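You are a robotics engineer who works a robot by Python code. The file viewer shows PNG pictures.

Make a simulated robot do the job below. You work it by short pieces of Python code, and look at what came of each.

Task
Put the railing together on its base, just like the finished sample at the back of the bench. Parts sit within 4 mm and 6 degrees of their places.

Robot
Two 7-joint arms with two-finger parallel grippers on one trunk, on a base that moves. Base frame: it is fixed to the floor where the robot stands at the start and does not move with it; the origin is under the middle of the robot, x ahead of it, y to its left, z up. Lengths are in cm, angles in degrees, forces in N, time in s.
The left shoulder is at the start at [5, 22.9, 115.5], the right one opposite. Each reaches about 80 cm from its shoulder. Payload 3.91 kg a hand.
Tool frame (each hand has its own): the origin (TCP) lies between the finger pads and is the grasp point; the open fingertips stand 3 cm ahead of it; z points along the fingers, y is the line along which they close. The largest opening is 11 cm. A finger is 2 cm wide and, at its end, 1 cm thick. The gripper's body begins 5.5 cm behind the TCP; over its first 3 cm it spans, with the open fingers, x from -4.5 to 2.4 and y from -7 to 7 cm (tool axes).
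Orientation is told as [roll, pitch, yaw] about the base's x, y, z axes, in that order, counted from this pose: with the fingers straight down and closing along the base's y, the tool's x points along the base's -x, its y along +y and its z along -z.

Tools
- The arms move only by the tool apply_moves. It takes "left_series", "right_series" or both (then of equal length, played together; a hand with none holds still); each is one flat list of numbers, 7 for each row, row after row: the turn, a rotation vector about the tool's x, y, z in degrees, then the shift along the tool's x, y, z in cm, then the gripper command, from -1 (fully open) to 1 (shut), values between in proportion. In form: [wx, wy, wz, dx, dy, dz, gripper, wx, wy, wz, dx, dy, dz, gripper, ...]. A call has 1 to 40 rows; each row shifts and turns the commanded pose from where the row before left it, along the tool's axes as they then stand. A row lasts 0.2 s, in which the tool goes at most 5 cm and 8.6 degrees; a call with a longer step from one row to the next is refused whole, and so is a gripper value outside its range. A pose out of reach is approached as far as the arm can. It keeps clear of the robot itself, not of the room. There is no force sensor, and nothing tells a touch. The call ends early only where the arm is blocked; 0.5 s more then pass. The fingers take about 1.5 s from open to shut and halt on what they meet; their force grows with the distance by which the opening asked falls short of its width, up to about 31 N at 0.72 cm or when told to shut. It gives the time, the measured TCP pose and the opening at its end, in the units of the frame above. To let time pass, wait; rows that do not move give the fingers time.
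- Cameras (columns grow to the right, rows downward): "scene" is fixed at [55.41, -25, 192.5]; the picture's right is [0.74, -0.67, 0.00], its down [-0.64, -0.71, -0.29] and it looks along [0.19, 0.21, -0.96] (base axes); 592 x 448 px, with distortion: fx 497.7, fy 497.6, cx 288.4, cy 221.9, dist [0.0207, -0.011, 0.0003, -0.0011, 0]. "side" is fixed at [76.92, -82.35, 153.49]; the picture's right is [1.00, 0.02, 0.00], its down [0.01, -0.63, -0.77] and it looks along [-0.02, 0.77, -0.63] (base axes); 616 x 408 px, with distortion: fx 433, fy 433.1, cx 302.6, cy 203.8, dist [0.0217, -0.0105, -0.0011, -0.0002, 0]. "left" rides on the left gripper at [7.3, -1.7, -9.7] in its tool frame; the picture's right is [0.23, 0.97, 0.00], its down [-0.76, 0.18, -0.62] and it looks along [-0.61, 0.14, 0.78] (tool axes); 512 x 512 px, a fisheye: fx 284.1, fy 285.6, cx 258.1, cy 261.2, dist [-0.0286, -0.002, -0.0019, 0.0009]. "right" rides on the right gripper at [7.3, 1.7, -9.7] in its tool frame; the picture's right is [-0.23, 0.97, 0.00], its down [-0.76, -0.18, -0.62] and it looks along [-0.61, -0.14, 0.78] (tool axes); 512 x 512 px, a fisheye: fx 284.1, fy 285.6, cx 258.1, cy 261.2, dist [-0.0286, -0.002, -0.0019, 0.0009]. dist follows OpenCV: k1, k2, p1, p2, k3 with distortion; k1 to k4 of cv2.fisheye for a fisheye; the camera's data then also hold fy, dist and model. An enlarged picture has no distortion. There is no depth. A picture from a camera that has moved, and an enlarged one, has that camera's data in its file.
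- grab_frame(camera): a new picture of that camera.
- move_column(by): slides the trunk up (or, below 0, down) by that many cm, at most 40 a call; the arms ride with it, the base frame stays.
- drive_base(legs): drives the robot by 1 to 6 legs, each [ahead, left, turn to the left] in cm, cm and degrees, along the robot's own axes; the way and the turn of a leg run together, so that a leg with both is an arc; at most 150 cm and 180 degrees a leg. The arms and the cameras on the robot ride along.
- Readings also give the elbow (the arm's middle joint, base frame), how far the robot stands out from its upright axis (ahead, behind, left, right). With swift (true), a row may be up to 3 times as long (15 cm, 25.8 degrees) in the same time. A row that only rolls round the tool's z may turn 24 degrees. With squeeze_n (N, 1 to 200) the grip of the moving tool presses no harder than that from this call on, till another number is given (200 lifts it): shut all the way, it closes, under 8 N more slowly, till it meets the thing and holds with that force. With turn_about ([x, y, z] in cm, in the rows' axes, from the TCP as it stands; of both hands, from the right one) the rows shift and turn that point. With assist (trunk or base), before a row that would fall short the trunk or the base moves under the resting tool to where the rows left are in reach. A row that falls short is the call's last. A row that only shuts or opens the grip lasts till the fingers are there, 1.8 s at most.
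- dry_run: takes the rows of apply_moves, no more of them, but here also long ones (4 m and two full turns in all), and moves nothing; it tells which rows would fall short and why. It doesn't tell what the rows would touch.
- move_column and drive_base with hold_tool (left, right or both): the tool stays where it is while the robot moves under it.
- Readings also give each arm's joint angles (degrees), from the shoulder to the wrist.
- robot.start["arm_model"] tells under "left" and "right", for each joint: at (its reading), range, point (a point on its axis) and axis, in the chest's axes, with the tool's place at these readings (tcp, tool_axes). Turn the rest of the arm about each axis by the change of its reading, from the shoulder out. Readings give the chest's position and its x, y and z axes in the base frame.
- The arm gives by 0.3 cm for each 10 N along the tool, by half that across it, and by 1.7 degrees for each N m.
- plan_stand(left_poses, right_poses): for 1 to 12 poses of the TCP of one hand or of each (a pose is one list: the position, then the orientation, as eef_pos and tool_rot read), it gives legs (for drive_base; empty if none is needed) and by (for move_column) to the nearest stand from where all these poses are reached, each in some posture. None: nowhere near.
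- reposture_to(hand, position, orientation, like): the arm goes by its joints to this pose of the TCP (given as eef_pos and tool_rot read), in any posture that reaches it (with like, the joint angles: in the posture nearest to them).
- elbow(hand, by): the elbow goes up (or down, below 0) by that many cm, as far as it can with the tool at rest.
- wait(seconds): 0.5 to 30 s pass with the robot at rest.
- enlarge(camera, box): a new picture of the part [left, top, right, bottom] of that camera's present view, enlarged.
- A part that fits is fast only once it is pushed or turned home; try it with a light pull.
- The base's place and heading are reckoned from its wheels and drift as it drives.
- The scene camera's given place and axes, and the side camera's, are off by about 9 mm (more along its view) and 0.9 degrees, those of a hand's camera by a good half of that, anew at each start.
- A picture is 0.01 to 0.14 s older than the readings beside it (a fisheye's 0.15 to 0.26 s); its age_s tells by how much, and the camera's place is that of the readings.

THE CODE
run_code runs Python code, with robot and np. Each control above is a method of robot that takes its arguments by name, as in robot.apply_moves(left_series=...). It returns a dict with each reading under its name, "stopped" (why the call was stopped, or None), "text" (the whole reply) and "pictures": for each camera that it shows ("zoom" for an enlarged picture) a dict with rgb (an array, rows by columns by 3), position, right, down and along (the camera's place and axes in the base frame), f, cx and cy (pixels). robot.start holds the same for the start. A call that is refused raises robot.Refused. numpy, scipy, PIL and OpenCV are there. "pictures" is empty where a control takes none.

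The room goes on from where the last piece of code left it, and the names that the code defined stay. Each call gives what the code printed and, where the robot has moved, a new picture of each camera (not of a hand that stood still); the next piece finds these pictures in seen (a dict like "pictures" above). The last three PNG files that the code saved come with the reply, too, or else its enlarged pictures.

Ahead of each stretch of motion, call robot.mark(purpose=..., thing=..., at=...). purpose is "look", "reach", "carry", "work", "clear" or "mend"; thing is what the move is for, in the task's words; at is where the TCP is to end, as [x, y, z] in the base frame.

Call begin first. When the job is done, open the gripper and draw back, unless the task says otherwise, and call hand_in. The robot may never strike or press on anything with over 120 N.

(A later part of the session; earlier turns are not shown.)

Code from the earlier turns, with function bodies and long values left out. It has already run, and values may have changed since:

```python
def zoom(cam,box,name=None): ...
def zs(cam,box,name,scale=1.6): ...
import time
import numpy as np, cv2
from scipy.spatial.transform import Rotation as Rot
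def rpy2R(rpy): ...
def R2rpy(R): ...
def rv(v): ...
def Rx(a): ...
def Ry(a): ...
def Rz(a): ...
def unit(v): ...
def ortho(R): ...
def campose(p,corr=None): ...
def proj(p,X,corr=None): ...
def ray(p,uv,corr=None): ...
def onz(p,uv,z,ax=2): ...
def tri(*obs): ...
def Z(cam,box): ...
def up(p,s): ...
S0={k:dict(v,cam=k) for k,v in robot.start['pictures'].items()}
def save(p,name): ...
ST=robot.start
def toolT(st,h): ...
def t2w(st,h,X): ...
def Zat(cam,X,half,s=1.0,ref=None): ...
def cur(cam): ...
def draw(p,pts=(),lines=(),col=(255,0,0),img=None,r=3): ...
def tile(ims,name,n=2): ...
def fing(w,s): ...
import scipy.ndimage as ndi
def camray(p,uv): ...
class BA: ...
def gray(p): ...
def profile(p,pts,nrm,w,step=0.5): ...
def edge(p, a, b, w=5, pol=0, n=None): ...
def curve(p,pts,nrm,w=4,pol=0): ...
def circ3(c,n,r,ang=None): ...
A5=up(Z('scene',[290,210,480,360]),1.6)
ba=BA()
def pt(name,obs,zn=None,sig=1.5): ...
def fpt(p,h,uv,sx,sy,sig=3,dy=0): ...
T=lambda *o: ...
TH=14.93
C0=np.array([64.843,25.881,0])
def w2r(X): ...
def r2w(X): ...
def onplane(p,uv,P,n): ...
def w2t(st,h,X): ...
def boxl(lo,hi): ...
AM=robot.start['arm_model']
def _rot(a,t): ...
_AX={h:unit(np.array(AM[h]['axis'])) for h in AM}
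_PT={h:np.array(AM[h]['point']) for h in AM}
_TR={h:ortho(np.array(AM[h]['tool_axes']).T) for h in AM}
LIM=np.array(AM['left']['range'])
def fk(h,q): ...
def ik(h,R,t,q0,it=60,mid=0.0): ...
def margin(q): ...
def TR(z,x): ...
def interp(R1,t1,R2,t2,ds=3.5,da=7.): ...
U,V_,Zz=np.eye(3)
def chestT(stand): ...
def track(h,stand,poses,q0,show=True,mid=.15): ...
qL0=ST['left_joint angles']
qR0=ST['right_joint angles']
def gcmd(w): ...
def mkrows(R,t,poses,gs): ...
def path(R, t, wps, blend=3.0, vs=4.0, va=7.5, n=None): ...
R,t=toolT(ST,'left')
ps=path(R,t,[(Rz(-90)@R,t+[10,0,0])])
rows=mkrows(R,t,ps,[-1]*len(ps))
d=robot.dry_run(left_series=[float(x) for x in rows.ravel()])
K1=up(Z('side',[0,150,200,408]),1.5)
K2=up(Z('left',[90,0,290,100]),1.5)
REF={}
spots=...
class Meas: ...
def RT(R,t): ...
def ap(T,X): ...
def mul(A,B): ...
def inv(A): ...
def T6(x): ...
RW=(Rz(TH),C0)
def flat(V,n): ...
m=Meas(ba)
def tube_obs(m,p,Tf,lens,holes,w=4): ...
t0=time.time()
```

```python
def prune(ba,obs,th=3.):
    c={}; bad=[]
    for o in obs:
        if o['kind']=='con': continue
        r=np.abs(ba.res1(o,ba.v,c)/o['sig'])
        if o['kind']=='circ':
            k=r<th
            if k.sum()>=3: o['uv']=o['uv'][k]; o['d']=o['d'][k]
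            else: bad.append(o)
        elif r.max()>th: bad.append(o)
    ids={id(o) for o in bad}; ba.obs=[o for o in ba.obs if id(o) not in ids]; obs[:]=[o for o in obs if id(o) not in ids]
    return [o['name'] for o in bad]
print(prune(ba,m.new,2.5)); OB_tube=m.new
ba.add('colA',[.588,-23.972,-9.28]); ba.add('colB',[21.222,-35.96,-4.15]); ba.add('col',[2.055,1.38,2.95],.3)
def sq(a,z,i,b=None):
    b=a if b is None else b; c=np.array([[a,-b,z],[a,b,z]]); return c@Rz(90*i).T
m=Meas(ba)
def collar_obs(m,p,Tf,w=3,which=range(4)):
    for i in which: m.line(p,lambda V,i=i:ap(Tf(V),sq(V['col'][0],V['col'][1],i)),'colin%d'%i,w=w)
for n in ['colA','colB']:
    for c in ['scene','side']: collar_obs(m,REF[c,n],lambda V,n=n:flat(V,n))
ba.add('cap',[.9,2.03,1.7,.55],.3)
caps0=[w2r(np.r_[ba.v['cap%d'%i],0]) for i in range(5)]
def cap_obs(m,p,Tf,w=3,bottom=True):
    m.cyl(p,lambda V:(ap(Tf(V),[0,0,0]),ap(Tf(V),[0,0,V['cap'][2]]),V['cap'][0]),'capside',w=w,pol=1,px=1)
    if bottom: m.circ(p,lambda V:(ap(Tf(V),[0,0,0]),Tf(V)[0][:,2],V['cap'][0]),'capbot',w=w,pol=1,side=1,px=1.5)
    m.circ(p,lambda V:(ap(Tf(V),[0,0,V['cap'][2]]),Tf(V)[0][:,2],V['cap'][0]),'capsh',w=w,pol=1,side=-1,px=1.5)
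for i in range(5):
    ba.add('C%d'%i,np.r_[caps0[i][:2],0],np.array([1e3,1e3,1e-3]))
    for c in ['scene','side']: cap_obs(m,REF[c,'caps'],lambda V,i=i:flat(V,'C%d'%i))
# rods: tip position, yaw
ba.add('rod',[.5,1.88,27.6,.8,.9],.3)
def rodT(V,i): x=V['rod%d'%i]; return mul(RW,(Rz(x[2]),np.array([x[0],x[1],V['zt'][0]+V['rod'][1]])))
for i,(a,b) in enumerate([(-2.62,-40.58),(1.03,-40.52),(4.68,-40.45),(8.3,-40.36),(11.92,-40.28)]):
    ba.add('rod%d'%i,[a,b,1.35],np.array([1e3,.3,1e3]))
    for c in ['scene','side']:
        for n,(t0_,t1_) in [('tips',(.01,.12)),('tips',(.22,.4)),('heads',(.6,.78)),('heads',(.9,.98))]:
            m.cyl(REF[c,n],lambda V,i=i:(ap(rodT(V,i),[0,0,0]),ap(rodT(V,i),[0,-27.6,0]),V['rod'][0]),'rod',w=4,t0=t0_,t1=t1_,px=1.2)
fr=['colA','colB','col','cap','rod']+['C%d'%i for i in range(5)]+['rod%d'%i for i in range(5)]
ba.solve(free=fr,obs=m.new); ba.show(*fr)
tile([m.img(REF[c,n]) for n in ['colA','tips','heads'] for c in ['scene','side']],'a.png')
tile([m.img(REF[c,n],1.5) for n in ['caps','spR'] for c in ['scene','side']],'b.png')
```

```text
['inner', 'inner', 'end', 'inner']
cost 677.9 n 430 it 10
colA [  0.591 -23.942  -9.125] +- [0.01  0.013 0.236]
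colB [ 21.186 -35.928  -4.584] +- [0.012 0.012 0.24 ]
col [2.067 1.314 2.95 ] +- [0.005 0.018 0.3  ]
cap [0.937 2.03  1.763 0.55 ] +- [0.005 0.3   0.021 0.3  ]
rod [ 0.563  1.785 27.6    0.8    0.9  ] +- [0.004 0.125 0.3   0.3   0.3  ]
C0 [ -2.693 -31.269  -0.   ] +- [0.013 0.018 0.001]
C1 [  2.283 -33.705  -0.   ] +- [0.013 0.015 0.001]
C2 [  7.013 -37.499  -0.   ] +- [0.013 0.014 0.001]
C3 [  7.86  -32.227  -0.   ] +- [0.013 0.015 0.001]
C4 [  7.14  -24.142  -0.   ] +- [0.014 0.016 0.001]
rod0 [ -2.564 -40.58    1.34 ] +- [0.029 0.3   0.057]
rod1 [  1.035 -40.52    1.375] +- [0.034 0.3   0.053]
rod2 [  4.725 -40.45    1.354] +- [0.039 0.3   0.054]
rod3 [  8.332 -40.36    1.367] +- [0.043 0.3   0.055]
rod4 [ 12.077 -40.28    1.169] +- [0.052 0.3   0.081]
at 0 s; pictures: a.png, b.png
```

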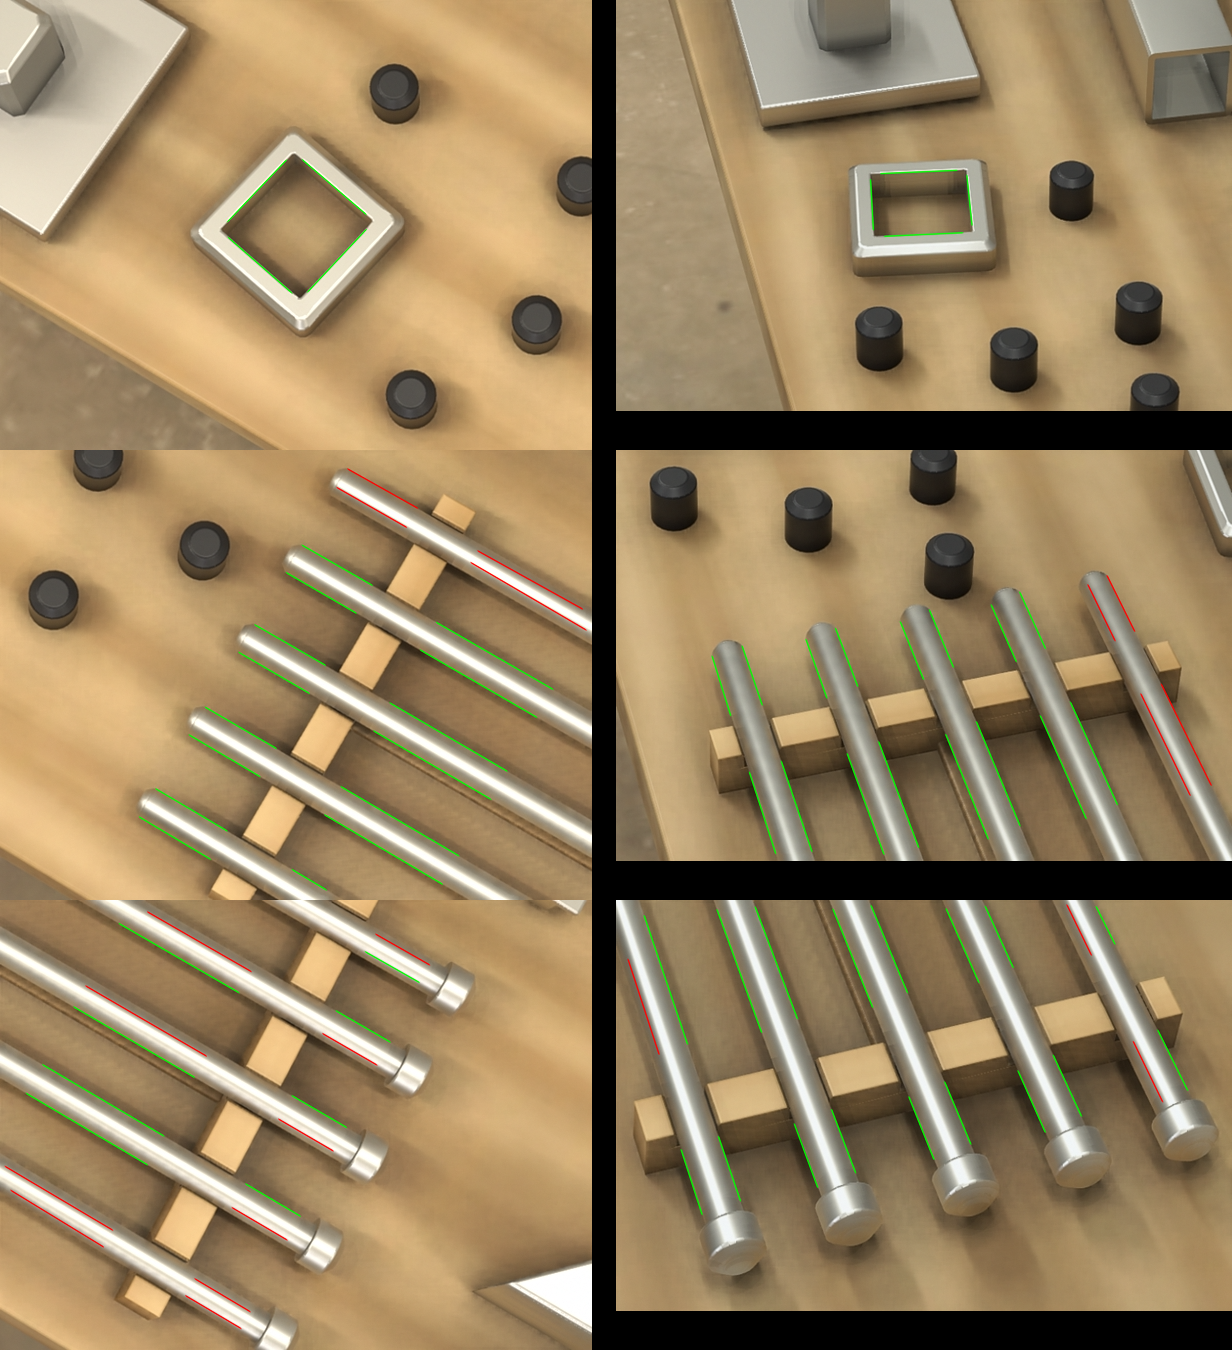

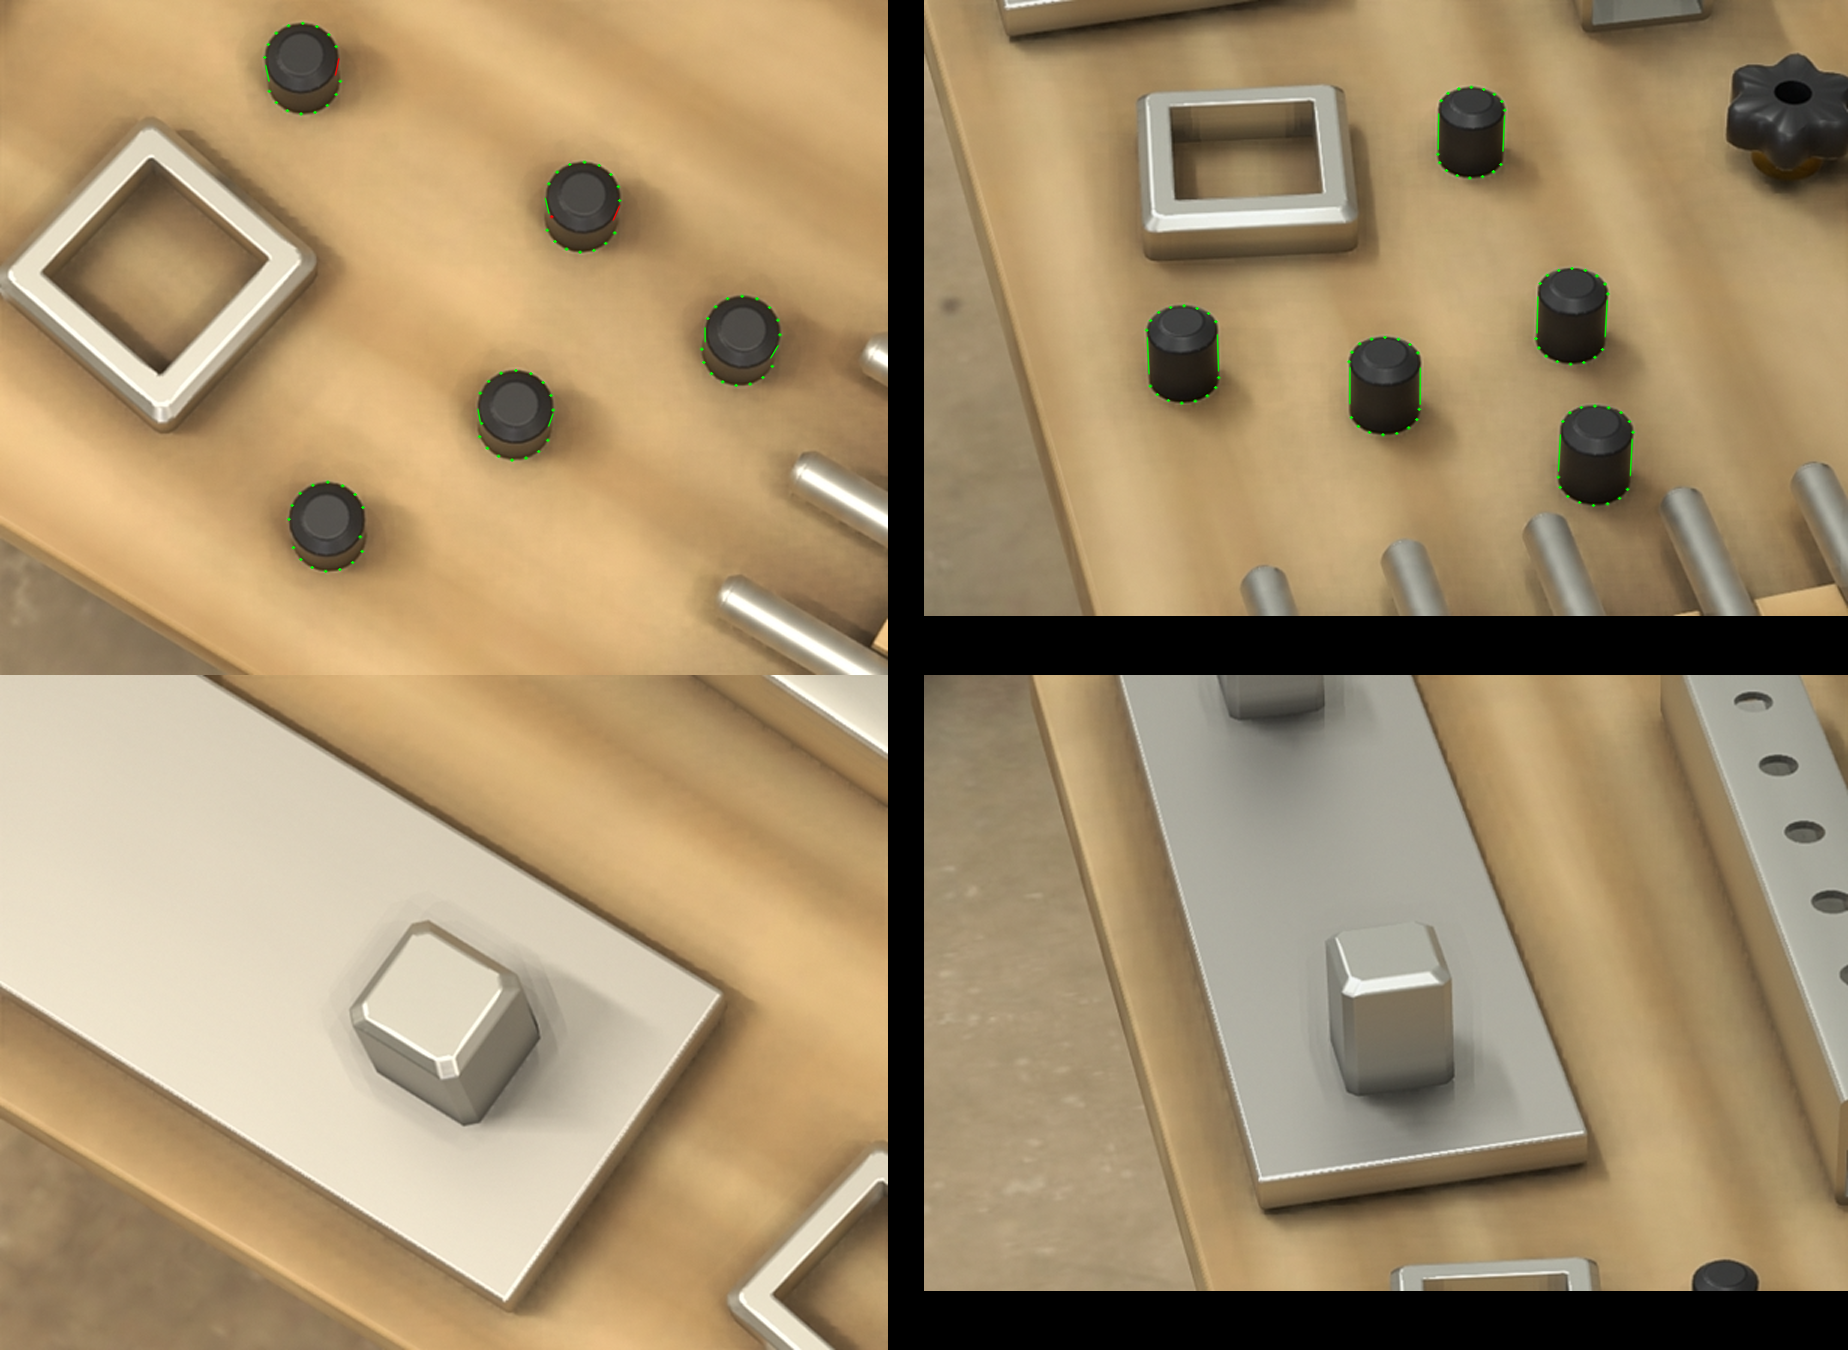

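```python
def gray(p):
    md=EM[0]; k='_g'+md
    if k not in p:
        I=p['rgb'].astype(float)
        if md=='chroma':
            I=ndi.gaussian_filter(I,(1.,1.,0)); c=600*(I[...,0]-I[...,2])/(I.sum(2)+30); p[k]=np.stack([c]*3,-1)
        elif md=='log': p[k]=ndi.gaussian_filter(100*np.log(np.minimum(I,200)+10),(0.8,0.8,0))
        else: p[k]=ndi.gaussian_filter(I,(0.8,0.8,0))
    return p[k]
EM=['rgb']
print(prune(ba,m.new,2.5).count('rod'))
ba.obs=[o for o in ba.obs if o['name']!='rod']; OB_small=[o for o in m.new if o['name']!='rod']
m=Meas(ba); EM[0]='chroma'; ba.v['rod'][0]=.58; ba.v['rod4']=np.array([11.97,-40.28,1.35])
for i in range(5):
    for c in ['scene','side']:
        for n,(t0_,t1_) in [('tips',(.01,.12)),('tips',(.22,.4)),('heads',(.6,.78)),('heads',(.9,.98))]:
            m.cyl(REF[c,n],lambda V,i=i:(ap(rodT(V,i),[0,0,0]),ap(rodT(V,i),[0,-27.6,0]),V['rod'][0]),'rod',w=4,t0=t0_,t1=t1_,px=1.,pol=1)
EM[0]='rgb'
ba.add('base',[0,0,0]); ba.add('bd',[5,16,1.2,11],np.array([.2,.2,.1,.02])); ba.add('spig',[1.38,4.1,1.68,3.8],.3)
def baseT(V): return flat(V,'base')
def spig_obs(m,p,sg,w=4):
    V=m.ba.v; cam=ap(inv(baseT(V)),campose(p,V)[1])-[0,sg*11,0]
    for i in range(4):
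        nrm=Rz(90*i)[:,0]; facing=nrm@cam>1.7
        m.line(p,lambda V,i=i:ap(baseT(V),sq(V['spig'][0],V['bd'][2]+V['spig'][1],i,1.05)+[0,sg*V['bd'][3],0]),'sptop%d'%i,w=w,t0=0,t1=1,px=1.)
        if facing: m.line(p,lambda V,i=i:ap(baseT(V),sq(V['spig'][2],V['bd'][2],i,1.2)+[0,sg*V['bd'][3],0]),'spbot%d'%i,w=w,t0=0,t1=1,px=1.)
def plate_obs(m,p,w=4,segs=None):
    V=m.ba.v; cam=ap(inv(baseT(V)),campose(p,V)[1])
    for i in range(4):
        def fn(V,i=i):
            a,b=(V['bd'][:2] if i%2==0 else V['bd'][1::-1]); X=ap(baseT(V),sq(a-.08,V['bd'][2]-.08,i,b)); return X[0],X[1],.08
        if Rz(90*i)[:,0]@cam<(5 if i%2==0 else 16):
            for t0_,t1_ in ([(.02,.1),(.3,.7),(.9,.98)] if i%2==0 else [(.05,.95)]):
                m.cyl(p,fn,'plate%d'%i,w=w,out=baseT(V)[0]@(Rz(90*i)[:,0]+[0,0,1]),t0=t0_,t1=t1_)
for c in ['scene','side']:
    for n,sg in [('spL',1),('spR',-1)]: spig_obs(m,REF[c,n],sg); plate_obs(m,REF[c,n])
fr=['rod','base','bd','spig']+['rod%d'%i for i in range(5)]
ba.solve(free=fr,obs=m.new); ba.show(*fr)
tile([m.img(REF[c,n]) for n in ['spL','spR','heads'] for c in ['scene','side']],'a.png')
tile([up(REF[c,n],1.5)['rgb'] for n in ['sad','plug'] for c in ['scene','side']],'b.png')
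```

```text
21
cost 701.7 n 253 it 6
rod [ 0.541  1.744 27.6    0.8    0.9  ] +- [0.004 0.101 0.3   0.3   0.3  ]
base [-0.019 -0.021  0.096] +- [0.014 0.022 0.031]
bd [ 5.06  16.082  1.102 10.987] +- [0.018 0.036 0.036 0.011]
spig [1.386 4.25  1.612 3.8  ] +- [0.009 0.044 0.021 0.3  ]
rod0 [ -2.466 -40.58    1.253] +- [0.026 0.3   0.046]
rod1 [  1.138 -40.52    1.073] +- [0.028 0.3   0.05 ]
rod2 [  4.826 -40.45    1.098] +- [0.032 0.3   0.05 ]
rod3 [  8.455 -40.36    1.236] +- [0.036 0.3   0.047]
rod4 [ 12.005 -40.28    1.216] +- [0.04  0.3   0.048]
at 0 s; pictures: a.png, b.png
```

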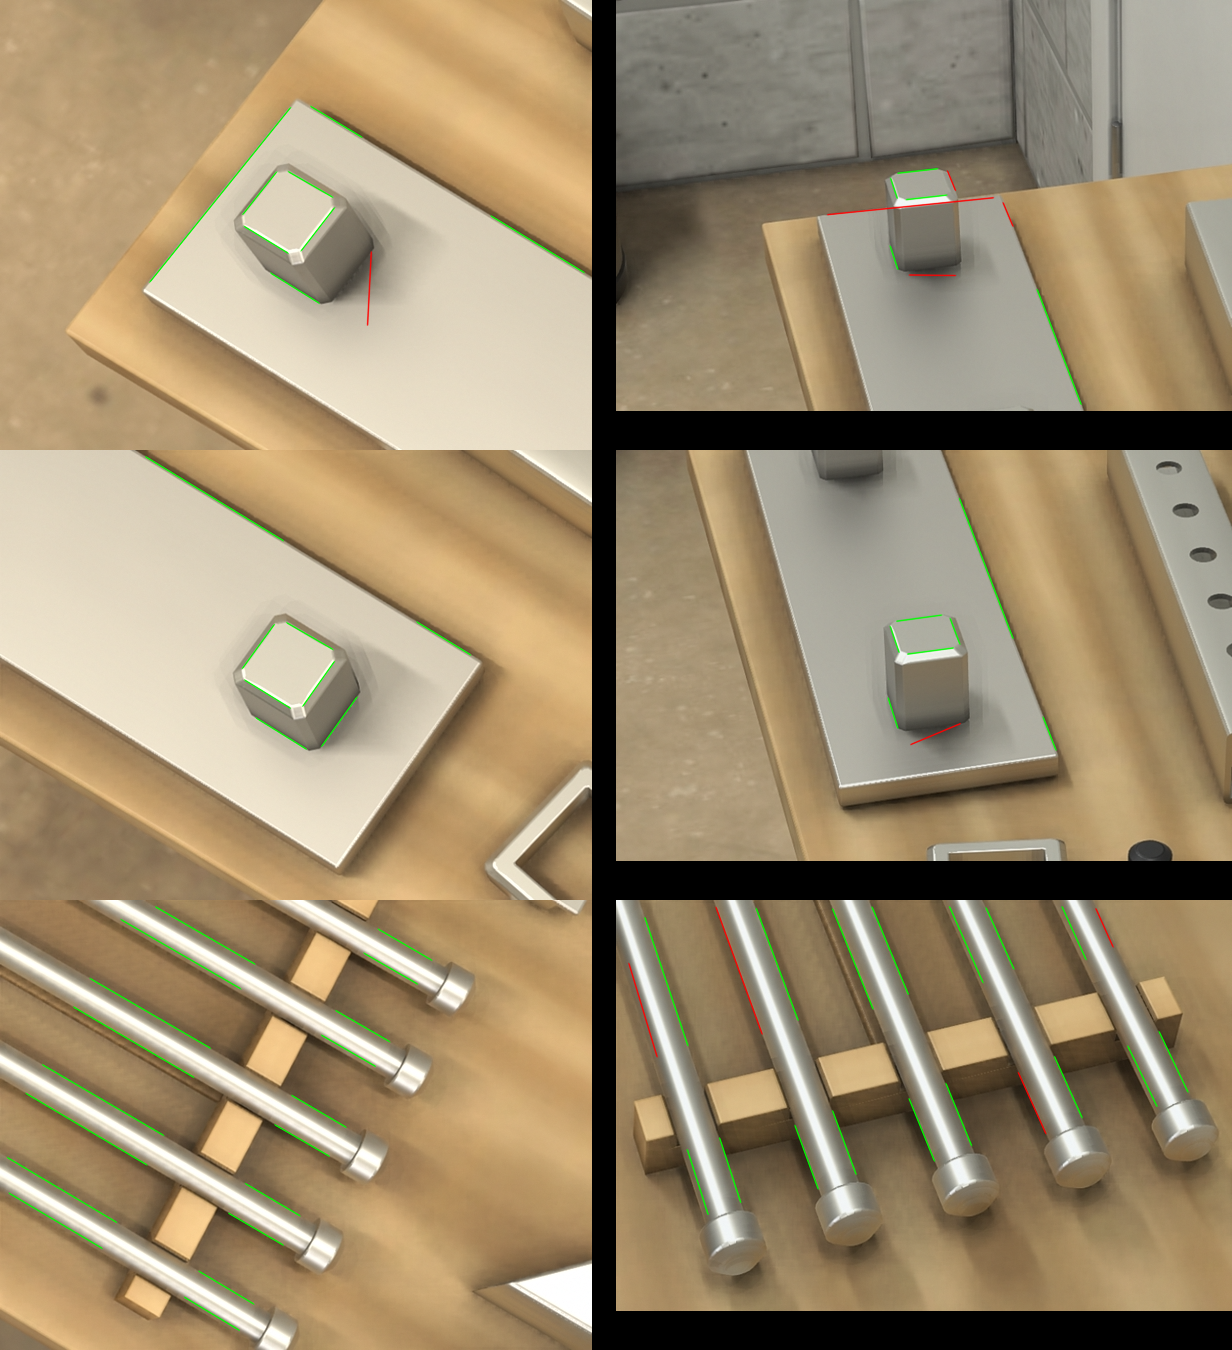

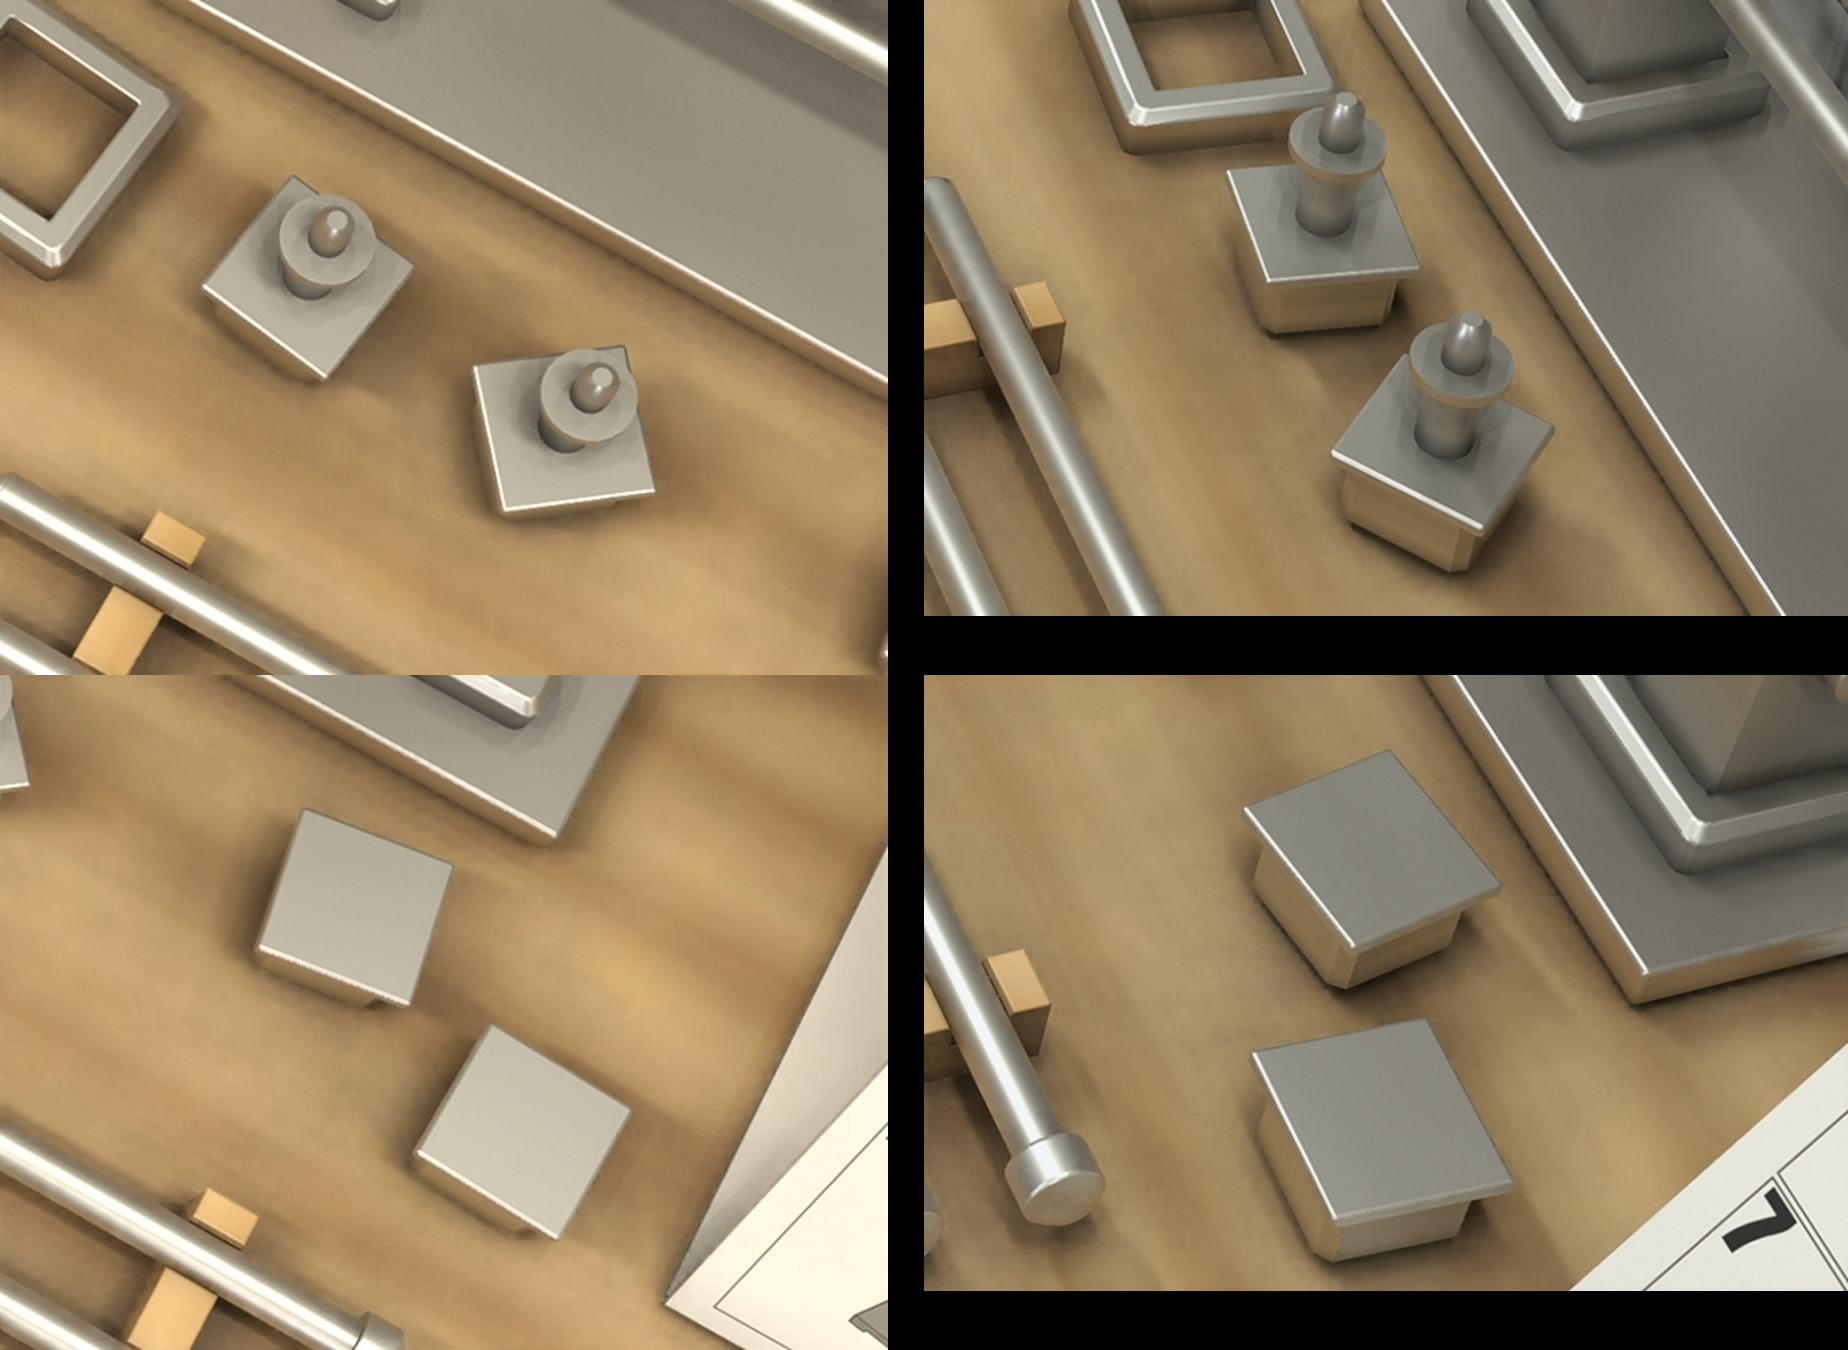

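```python
prune(ba,m.new,2.5); ba.solve(free=fr,obs=m.new); ba.show('base','bd','spig'); OB_base=m.new
src=open('ba.py').read().replace("    return np.array([a+x[0]*nr,b+x[1]*nr])","    if np.abs(x-[oa,ob]).max()>1.5: x=np.array([oa,ob])\n    return np.array([a+x[0]*nr,b+x[1]*nr])")
i0=src.index('def edge('); i1=src.index('def curve('); exec(src[i0:i1])
LOG=[]
def brief(r):
    print('t',r['time'],'stopped',r['stopped'],'| base',r['robot x, y, heading'],'chest',r['chest position'])
    for h in ['left','right']: print(' ',h,r[h+'_eef_pos'],r[h+'_tool_rot'],'w',r[h+'_gripper_width'],'q',np.round(r[h+'_joint angles']).astype(int).tolist(),'elb',w2r(r[h+'_elbow']).round(0))
robot.mark(purpose='reach',thing='left post',at=[float(x) for x in r2w([0.6,14.6,108.5])])
r=robot.drive_base(legs=[[33.6,5.5,15.0]]); LOG.append(r); print(r['text'])
```

```text
cost 178.9 n 205 it 4
base [-0.03  -0.011  0.118] +- [0.014 0.023 0.032]
bd [ 5.05  16.021  1.174 10.996] +- [0.027 0.054 0.086 0.012]
spig [1.379 4.167 1.612 3.8  ] +- [0.009 0.087 0.027 0.3  ]
time: 2.3
left_eef_pos: [60.4, 39.48, 108.62]
left_tool_rot: [0.0, 0.0, 14.7]
left_gripper_width: 10.97
left_joint angles: [92.2, 55.4, -67.4, 122.4, 104.8, -109.7, 69.9]
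left_elbow: [43.03, 61.45, 116.98]
right_eef_pos: [73.18, 7.49, 111.26]
right_tool_rot: [0.0, 0.1, 14.7]
right_gripper_width: 11.0
right_joint angles: [92.7, 33.6, -65.0, 107.9, -78.9, 114.3, -102.8]
right_elbow: [71.98, -19.95, 117.54]
trunk travel left (down, up): [-37.5, 12.8]
robot x, y, heading: [31.62, 9.56, 14.7]
stands out: [44.2, 29.5, 54.0, 45.4]
chest position: [31.62, 9.53, 115.47]
chest axes: [[0.9674, 0.2532, 0.0006], [-0.2532, 0.9674, 0.0002], [-0.0005, -0.0003, 1.0]]
at 2 s; pictures: scene, right, left, side
```

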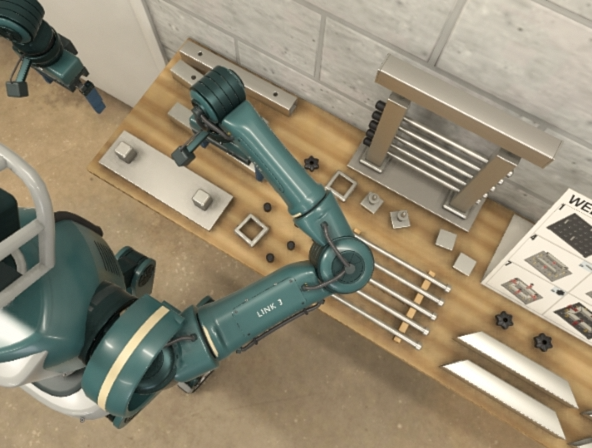

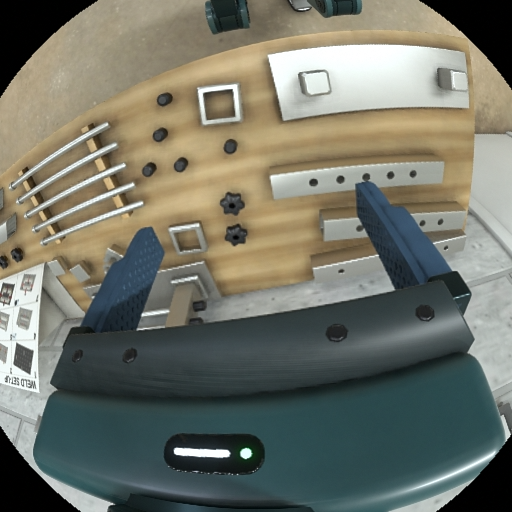

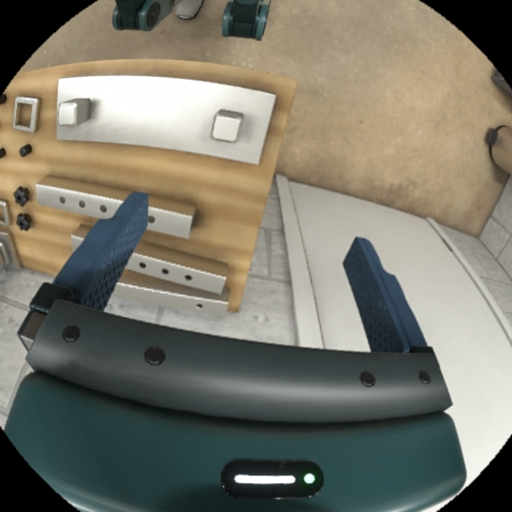

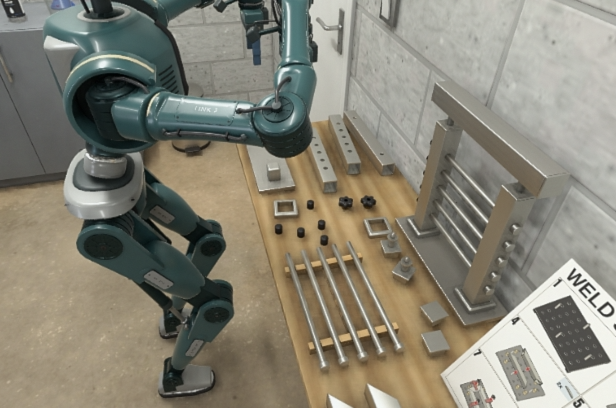

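```python
def camT(p): return ortho(np.stack([p['right'],p['down'],p['along']],1)),np.array(p['position'],float)
for h in ['left','right']:
    for st,p in [(ST,S0[h]),(r,seen[h])]:
        M=mul(inv(toolT(st,h)),camT(p)); print(h,M[1],Rot.from_matrix(M[0]).as_euler('ZXZ',degrees=True),M[0][:,0],M[0][:,2])
print(r['left_eef_pos'],repr(seen['left']['position']),seen['left']['age_s'])
g=cur('left'); print(g['position'],g['right'],g['age_s'])
```

```text
left [ 7.327 -1.58  -9.867] [-103.107   38.614 -179.955] [ 0.226  0.974 -0.   ] [-0.608  0.142  0.781]
left [ 7.22  -1.786 -9.76 ] [-103.144   38.541 -179.964] [ 0.227  0.974 -0.   ] [-0.607  0.142  0.782]
right [ 7.387  1.753 -9.8  ] [ -76.767   38.494 -179.979] [-0.229  0.973 -0.   ] [-0.606 -0.142  0.783]
right [ 7.351  1.717 -9.827] [-76.81   38.626 179.988] [-0.228  0.974  0.   ] [-0.608 -0.142  0.781]
[60.4, 39.48, 108.62] array([ 53.87,  35.92, 118.38]) 0.236
[ 53.87  35.92 118.38] [-0.467  0.884  0.   ] 0.236
at 2 s; pictures: none, as the robot has not moved
```

```python
for a,b in [(S0['left'],S0['right']),(seen['left'],seen['right'])]:
    M=mul(inv(camT(a)),camT(b)); print(M[1],np.degrees(Rot.from_matrix(M[0]).as_rotvec()))
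for st in [ST,r]:
    M=mul(inv(toolT(st,'left')),toolT(st,'right')); print(M[1],np.degrees(Rot.from_matrix(M[0]).as_rotvec()))
for st in [ST,r]:
    a=fk('left',st['left_joint angles']); b=fk('right',st['right_joint angles']); M=mul(inv(a[:2]),b[:2]); print(M[1],np.degrees(Rot.from_matrix(M[0]).as_rotvec()))
```

```text
[-30.984  -0.696  -4.002] [  0.008 -16.354  20.496]
[-30.818  -0.598  -3.969] [  0.014 -16.423  20.538]
[ -4.125 -34.19   -2.757] [ 0.  -0.1 -0.1]
[ -4.244 -34.186  -2.64 ] [-0.   0.1  0. ]
[ -4.104 -34.159  -2.708] [-0.057 -0.07   0.095]
[ -4.075 -34.152  -2.708] [-0.077  0.019  0.053]
at 2 s; pictures: none, as the robot has not moved
```

```python
MNT={'left':(Rot.from_euler('ZXZ',[-103.15,38.55,180],degrees=True).as_matrix(),np.array([7.32,-1.7,-9.76])),
     'right':(Rot.from_euler('ZXZ',[-76.85,38.55,180],degrees=True).as_matrix(),np.array([7.32,1.7,-9.76]))}
def avgT(Ts,w=None):
    w=np.ones(len(Ts)) if w is None else np.array(w,float)
    return Rot.from_matrix(np.array([T[0] for T in Ts])).mean(w).as_matrix(),np.average([T[1] for T in Ts],0,w)
PIV=r2w([0,0,90])
def DT(V,st):
    x=V[st]; R=rv(x[:3]); return R,PIV-R@PIV+x[3:]
SHOT={}
def tooltrue(V,sh):
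    s=SHOT[sh]; return mul(DT(V,s['st']),mul(s['T'],T6(V[sh])))
def campose(p,corr=None):
    V=corr or ba.v; c=V[p['cam']]
    if 'shot' in p: R,t=mul(tooltrue(V,p['shot']),MNT[p['cam']])
    else:
        if '_T' not in p: p['_T']=camT(p)
        R,t=p['_T']
    return R@rv(c[:3]), t+R@c[3:]
def camray(p,uv):
    uv=np.atleast_2d(np.asarray(uv,float)); q={k:v for k,v in p.items() if k not in('shot','_T')}; q.update(right=np.array([1.,0,0]),down=np.array([0,1.,0]),along=np.array([0,0,1.]),position=np.zeros(3))
    if p.get('model'): return np.array([ray(q,u,{p['cam']:np.zeros(6)})[1] for u in uv])
    return unit(np.stack([(uv[:,0]-p['cx'])/p['f'],(uv[:,1]-p['cy'])/p['f'],np.ones(len(uv))],1))
def up(p,s):
    q={k:v for k,v in p.items() if not k.startswith('_g')}; q['rgb']=cv2.resize(p['rgb'],(int(p['rgb'].shape[1]*s),int(p['rgb'].shape[0]*s)),interpolation=cv2.INTER_CUBIC)
    sx=q['rgb'].shape[1]/p['rgb'].shape[1]; q['f']=p['f']*sx; q['cx']=(p['cx']+.5)*sx-.5; q['cy']=(p['cy']+.5)*sx-.5
    if 'fy' in p: q['fy']=p['fy']*sx
    return q
STAND=['D0']; CURSH={}; FULL={'scene':S0['scene'],'side':S0['side']}
ba.add('D0',np.zeros(6),np.array([.01,.01,.01,.005,.005,.005]))
def newstand(sig=(.04,.04,1.,1.5,1.5,.03)):
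    n='D%d'%len(STAND); ba.add(n,ba.v[STAND[-1]],np.array(sig)); STAND.append(n); return n
def shot(h,st,p=None):
    p=p or cur(h); n='s%d%s'%(len(SHOT),h[0]); T=avgT([toolT(st,h),mul(camT(p),inv(MNT[h]))])
    SHOT[n]=dict(T=T,st=STAND[-1],h=h,w=st[h+'_gripper_width'],q=st[h+'_joint angles']); ba.add(n,np.zeros(6),np.array([.05,.05,.05,.045,.045,.045]))
    p['shot']=n; p['cam']=h; CURSH[h]=n; FULL[h]=p; return n
def ZA(cam,X,half=None,s=1):
    half=half or {'scene':49,'side':51}.get(cam,43)
    p=Zat(cam,X,half,ref=FULL[cam])
    if cam in CURSH: p['shot']=CURSH[cam]
    return up(p,s) if s!=1 else p
for h in ['left','right']:
    n=shot(h,ST,S0[h])
    for o in ba.obs:
        if o['p'] is not None and o['p']['cam']==h: o['p']['shot']=n
# fingertips belong to the tool frame of their view
for o in ba.obs:
    if o['name'].startswith('fleft') or o['name'].startswith('fright'):
        h='left' if 'left' in o['name'] else 'right'; rest=o['name'][1+len(h):]; sx,sy={'1-1':(1,-1),'-1-1':(-1,-1),'11':(1,1),'-11':(-1,1)}[rest]
        o['fn']=lambda V,n=CURSH[h],sx=sx,sy=sy:ap(tooltrue(V,n),V['fg']*[sx,sy,1])
OB_pts=[o for o in ba.obs if o['kind']=='pt']
ba.solve(free=['left','right','fg',CURSH['left'],CURSH['right']],obs=[o for o in OB_pts if o['p']['cam'] in MNT]); ba.show('left','right','fg')
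newstand(); ST=r
for h in ['left','right']: shot(h,r)
def model_lines(V,parts=None):
    L=[]
    def box(T,a,b,z0,z1): 
        for l in boxl((-a,-b,z0),(a,b,z1)): L.append(ap(T,l))
    T=baseT(V); L.extend(ap(T,sq(5,V['bd'][2],i,16) if i%2==0 else sq(16,V['bd'][2],i,5)) for i in range(4))
    for s in (1,-1): L.extend(ap(T,sq(V['spig'][0],V['bd'][2]+V['spig'][1],i)+[0,11*s,0]) for i in range(4))
    for n in ['colA','colB']: L.extend(ap(flat(V,n),sq(V['col'][0],V['col'][1],i)) for i in range(4))
    for n in ['post1','post2']:
        L.extend(ap(flat(V,n),circ3([0,4*j,2*V['tube'][0]],Zz,.65)) for j in range(-2,3))
    for i in range(5): L.append(ap(flat(V,'C%d'%i),circ3([0,0,1.76],Zz,.94)))
    return L
tile([draw(up(FULL[h],1.8),lines=model_lines(ba.v)) for h in ['left','right']],'a.png')
```

```text
cost 10.5 n 79 it 3
left [ 0.202  0.196 -0.138  0.231 -0.379  0.164] +- [0.138 0.108 0.117 0.04  0.089 0.096]
right [-0.222  0.035 -0.086  0.272  0.082  0.018] +- [0.118 0.085 0.063 0.033 0.083 0.096]
fg [0.969 5.511 2.917] +- [0.015 0.038 0.103]
at 2 s; pictures: a.png
```

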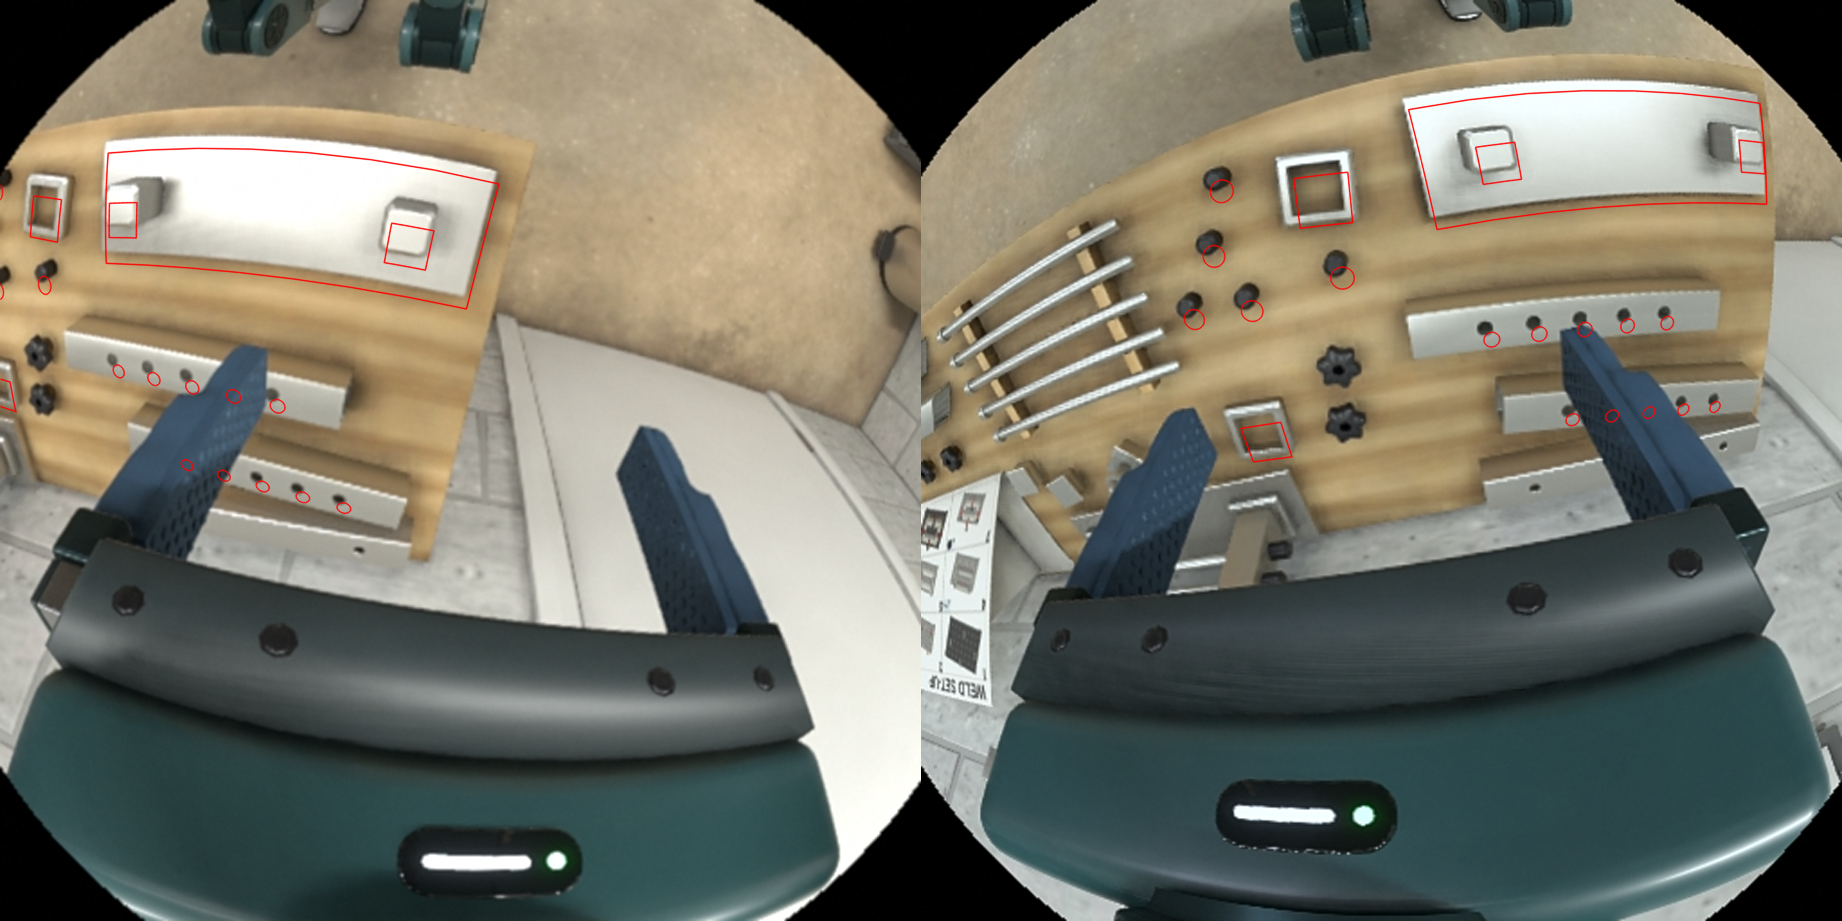

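```python
def hand_boxes(w,h):
    B=[((-2.3,-5.4,-11.2),(2.3,5.4,-5.5)),((-4.6,-1.6,-11.2),(-2.2,1.6,-6.8)),((-3.6,-3.6,-23),(3.6,3.6,-11.2))]
    for s in (1,-1):
        for z0,z1,th,hx in [(0.8,3.0,1.0,1.0),(-3.6,0.8,1.45,1.05),(-5.5,-3.6,1.7,1.15)]:
            a,b=sorted([s*w/2,s*(w/2+th)]); B.append(((-hx,a,z0),(hx,b,z1)))
    return B
OCC={}   # name -> (T,lo,hi)
def occ_list(p):
    L=list(OCC.values())
    for h in CURSH:
        T=tooltrue(ba.v,CURSH[h]); L+=[(T,np.array(a)-.08,np.array(b)+.08) for a,b in hand_boxes(SHOT[CURSH[h]]['w'],h)]
        if p['cam']!=h:
            y=MNT[h][1][1]; L.append((T,np.array([2,y-1.8,-13.]),np.array([9.6,y+1.8,-8.7])))
        P=armpts(h)
        for a,b,rr in [(P[1],P[3],6),(P[3],P[5],5.5)]:
            d=np.linalg.norm(b-a); L.append(((TR(b-a,[.1,.2,1]),a),np.array([-rr,-rr,-rr]),np.array([rr,rr,d+rr*.8])))
    return L
def armpts(h):
    s=SHOT[CURSH[h]]; R,t,P,A=fk(h,s['q']); return ap(mul(tooltrue(ba.v,CURSH[h]),inv((R,t))),P)
def visible(p,X,L=None):
    X=np.atleast_2d(X); c=campose(p)[1]; ok=np.ones(len(X),bool)
    for T,lo,hi in (L if L is not None else occ_list(p)):
        o=(c-T[1])@T[0]; d=(X-T[1])@T[0]-o; d[np.abs(d)<1e-9]=1e-9
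        t1=(lo-o)/d; t2=(hi-o)/d; tn=np.minimum(t1,t2).max(1); tf=np.maximum(t1,t2).min(1); ln=np.linalg.norm(d,axis=1)
        ok&=~((tn<tf)&(tf>0)&(tn>0)&(tn<1-.35/ln))
    return ok
def _clip(s,p,A,B,t0,t1):
    H,W=p['rgb'].shape[:2]; ts=np.linspace(t0,t1,80); X=A+ts[:,None]*(B-A); u=proj(p,X,s.ba.v); R,t=campose(p,s.ba.v)
    ok=(u[:,0]>7)&(u[:,0]<W-8)&(u[:,1]>7)&(u[:,1]<H-8)&(((X-t)@R)[:,2]>.5)
    if ok.sum()<3: return None
    ok&=visible(p,X); lab,n=ndi.label(ok)
    if n==0: return None
    k=1+np.argmax([(lab==i+1).sum() for i in range(n)]); u=u[lab==k]
    return (u[0],u[-1]) if np.linalg.norm(u[0]-u[-1])>12 else None
Meas.clip=_clip
src=open('fit.py').read(); i0=src.index('    def circ('); i1=src.index('    def img(')
import textwrap
exec(textwrap.dedent(src[i0:i1]).replace('def circ(','def _circ(').replace("    if ok.sum()<3: return","    if ok.sum()>=3: ok&=visible(p,X)&(((X-campose(p,s.ba.v)[1])@campose(p,s.ba.v)[0])[:,2]>.5)\n    if ok.sum()<3: return")); Meas.circ=_circ
def setocc(name,T,lo,hi): OCC[name]=(T,np.array(lo,float),np.array(hi,float))
V=ba.v
for n,L_ in [('post1',14),('post2',14),('rail',16)]: setocc(n,flat(V,n),(-1.8,-L_+.1,0),(1.8,L_-.1,3.75))
for s in (1,-1): setocc('sp%d'%s,baseT(V),(-1.5,11*s-1.5,1.2),(1.5,11*s+1.5,5.0))
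def rough(obs,free):
    tmp=[]
    for p,uv,X in obs:
        ba.ob('pt',p,uv,lambda V,X=X:X,.1,'rough'); tmp.append(ba.obs.pop())
    ba.solve(free=free,obs=tmp); ba.report(2,obs=tmp); ba.show(*free)
ul,ur=up(FULL['left'],1.8),up(FULL['right'],1.8)
hole=lambda n,j:ap(flat(ba.v,n),[0,4*j,3.885])
rough([(ur,(1485-921,328),hole('post1',-2)),(ur,(1664-921,313),hole('post1',2)),(ul,(339,499),hole('post2',2)),(ul,(112,359),hole('post1',-2)),(ur,(1217-921,177),ap(flat(V,'C0'),[0,0,1]))],['D1'])
def look_static(m,h,what,w=5):
    ps=[]; V=ba.v
    for n in what:
        if n in('spL','spR'):
            sg=1 if n=='spL' else -1; p=ZA(h,ap(baseT(V),[0,11*sg,3]),60); spig_obs(m,p,sg,w); plate_obs(m,p,w)
        elif n[:4]=='post' or n[:4]=='rail':
            nm,y=n.split(':'); p=ZA(h,ap(flat(V,nm),[0,float(y),3.9]),60)
            if nm=='rail': tube_obs(m,p,lambda V:flat(V,'rail'),lambda V:V['rlen'],[(lambda V,j=j:j*V['hole'][2],lambda V:V['hole'][3]) for j in (-1,1)],w)
            else:
                k=int(nm[-1])-1; tube_obs(m,p,lambda V,nm=nm:flat(V,nm),lambda V,k=k:V['plen'][2*k:2*k+2],[(lambda V,j=j:j*V['hole'][0],lambda V:V['hole'][1]) for j in range(-2,3)],w)
        elif n[:3]=='col': p=ZA(h,ap(flat(V,n),[0,0,1]),50); collar_obs(m,p,lambda V,n=n:flat(V,n),w)
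        elif n[0]=='C':
            ids=[int(c) for c in n[1:]]; p=ZA(h,np.mean([ap(flat(V,'C%d'%i),[0,0,1]) for i in ids],0),60)
            for i in ids: cap_obs(m,p,lambda V,i=i:flat(V,'C%d'%i),w)
        ps.append(p)
    return ps
m=Meas(ba); ps=look_static(m,'left',['spL','post1:-5','post2:8'])+look_static(m,'right',['spR','post1:-5','colA','C01234','colB','post2:-10'])
ba.solve(free=['D1','left','right',CURSH['left'],CURSH['right']],obs=m.new+[o for o in OB_pts if o['p']['cam'] in MNT]); ba.show('D1','left','right',CURSH['left'],CURSH['right'])
tile([m.img(p) for p in ps],'a.png',3)
```

```text
cost 3.9 n 16 it 5
D1 [-0.     0.003  0.424  0.902  0.547 -0.006] +- [0.04  0.04  0.169 0.058 0.068 0.029]
cost 67.0 n 353 it 3
D1 [-0.018  0.008  0.288  0.863  0.502 -0.03 ] +- [0.035 0.036 0.053 0.042 0.04  0.025]
left [ 0.178  0.282 -0.157  0.194 -0.396  0.223] +- [0.06  0.059 0.068 0.029 0.028 0.039]
right [-0.23   0.011 -0.095  0.286  0.078 -0.001] +- [0.04  0.03  0.038 0.023 0.025 0.037]
s2l [-0.022  0.007 -0.036 -0.019 -0.013  0.054] +- [0.046 0.045 0.045 0.039 0.036 0.037]
s3r [0.035 0.013 0.023 0.018 0.014 0.014] +- [0.042 0.044 0.044 0.039 0.036 0.034]
at 2 s; pictures: a.png
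```

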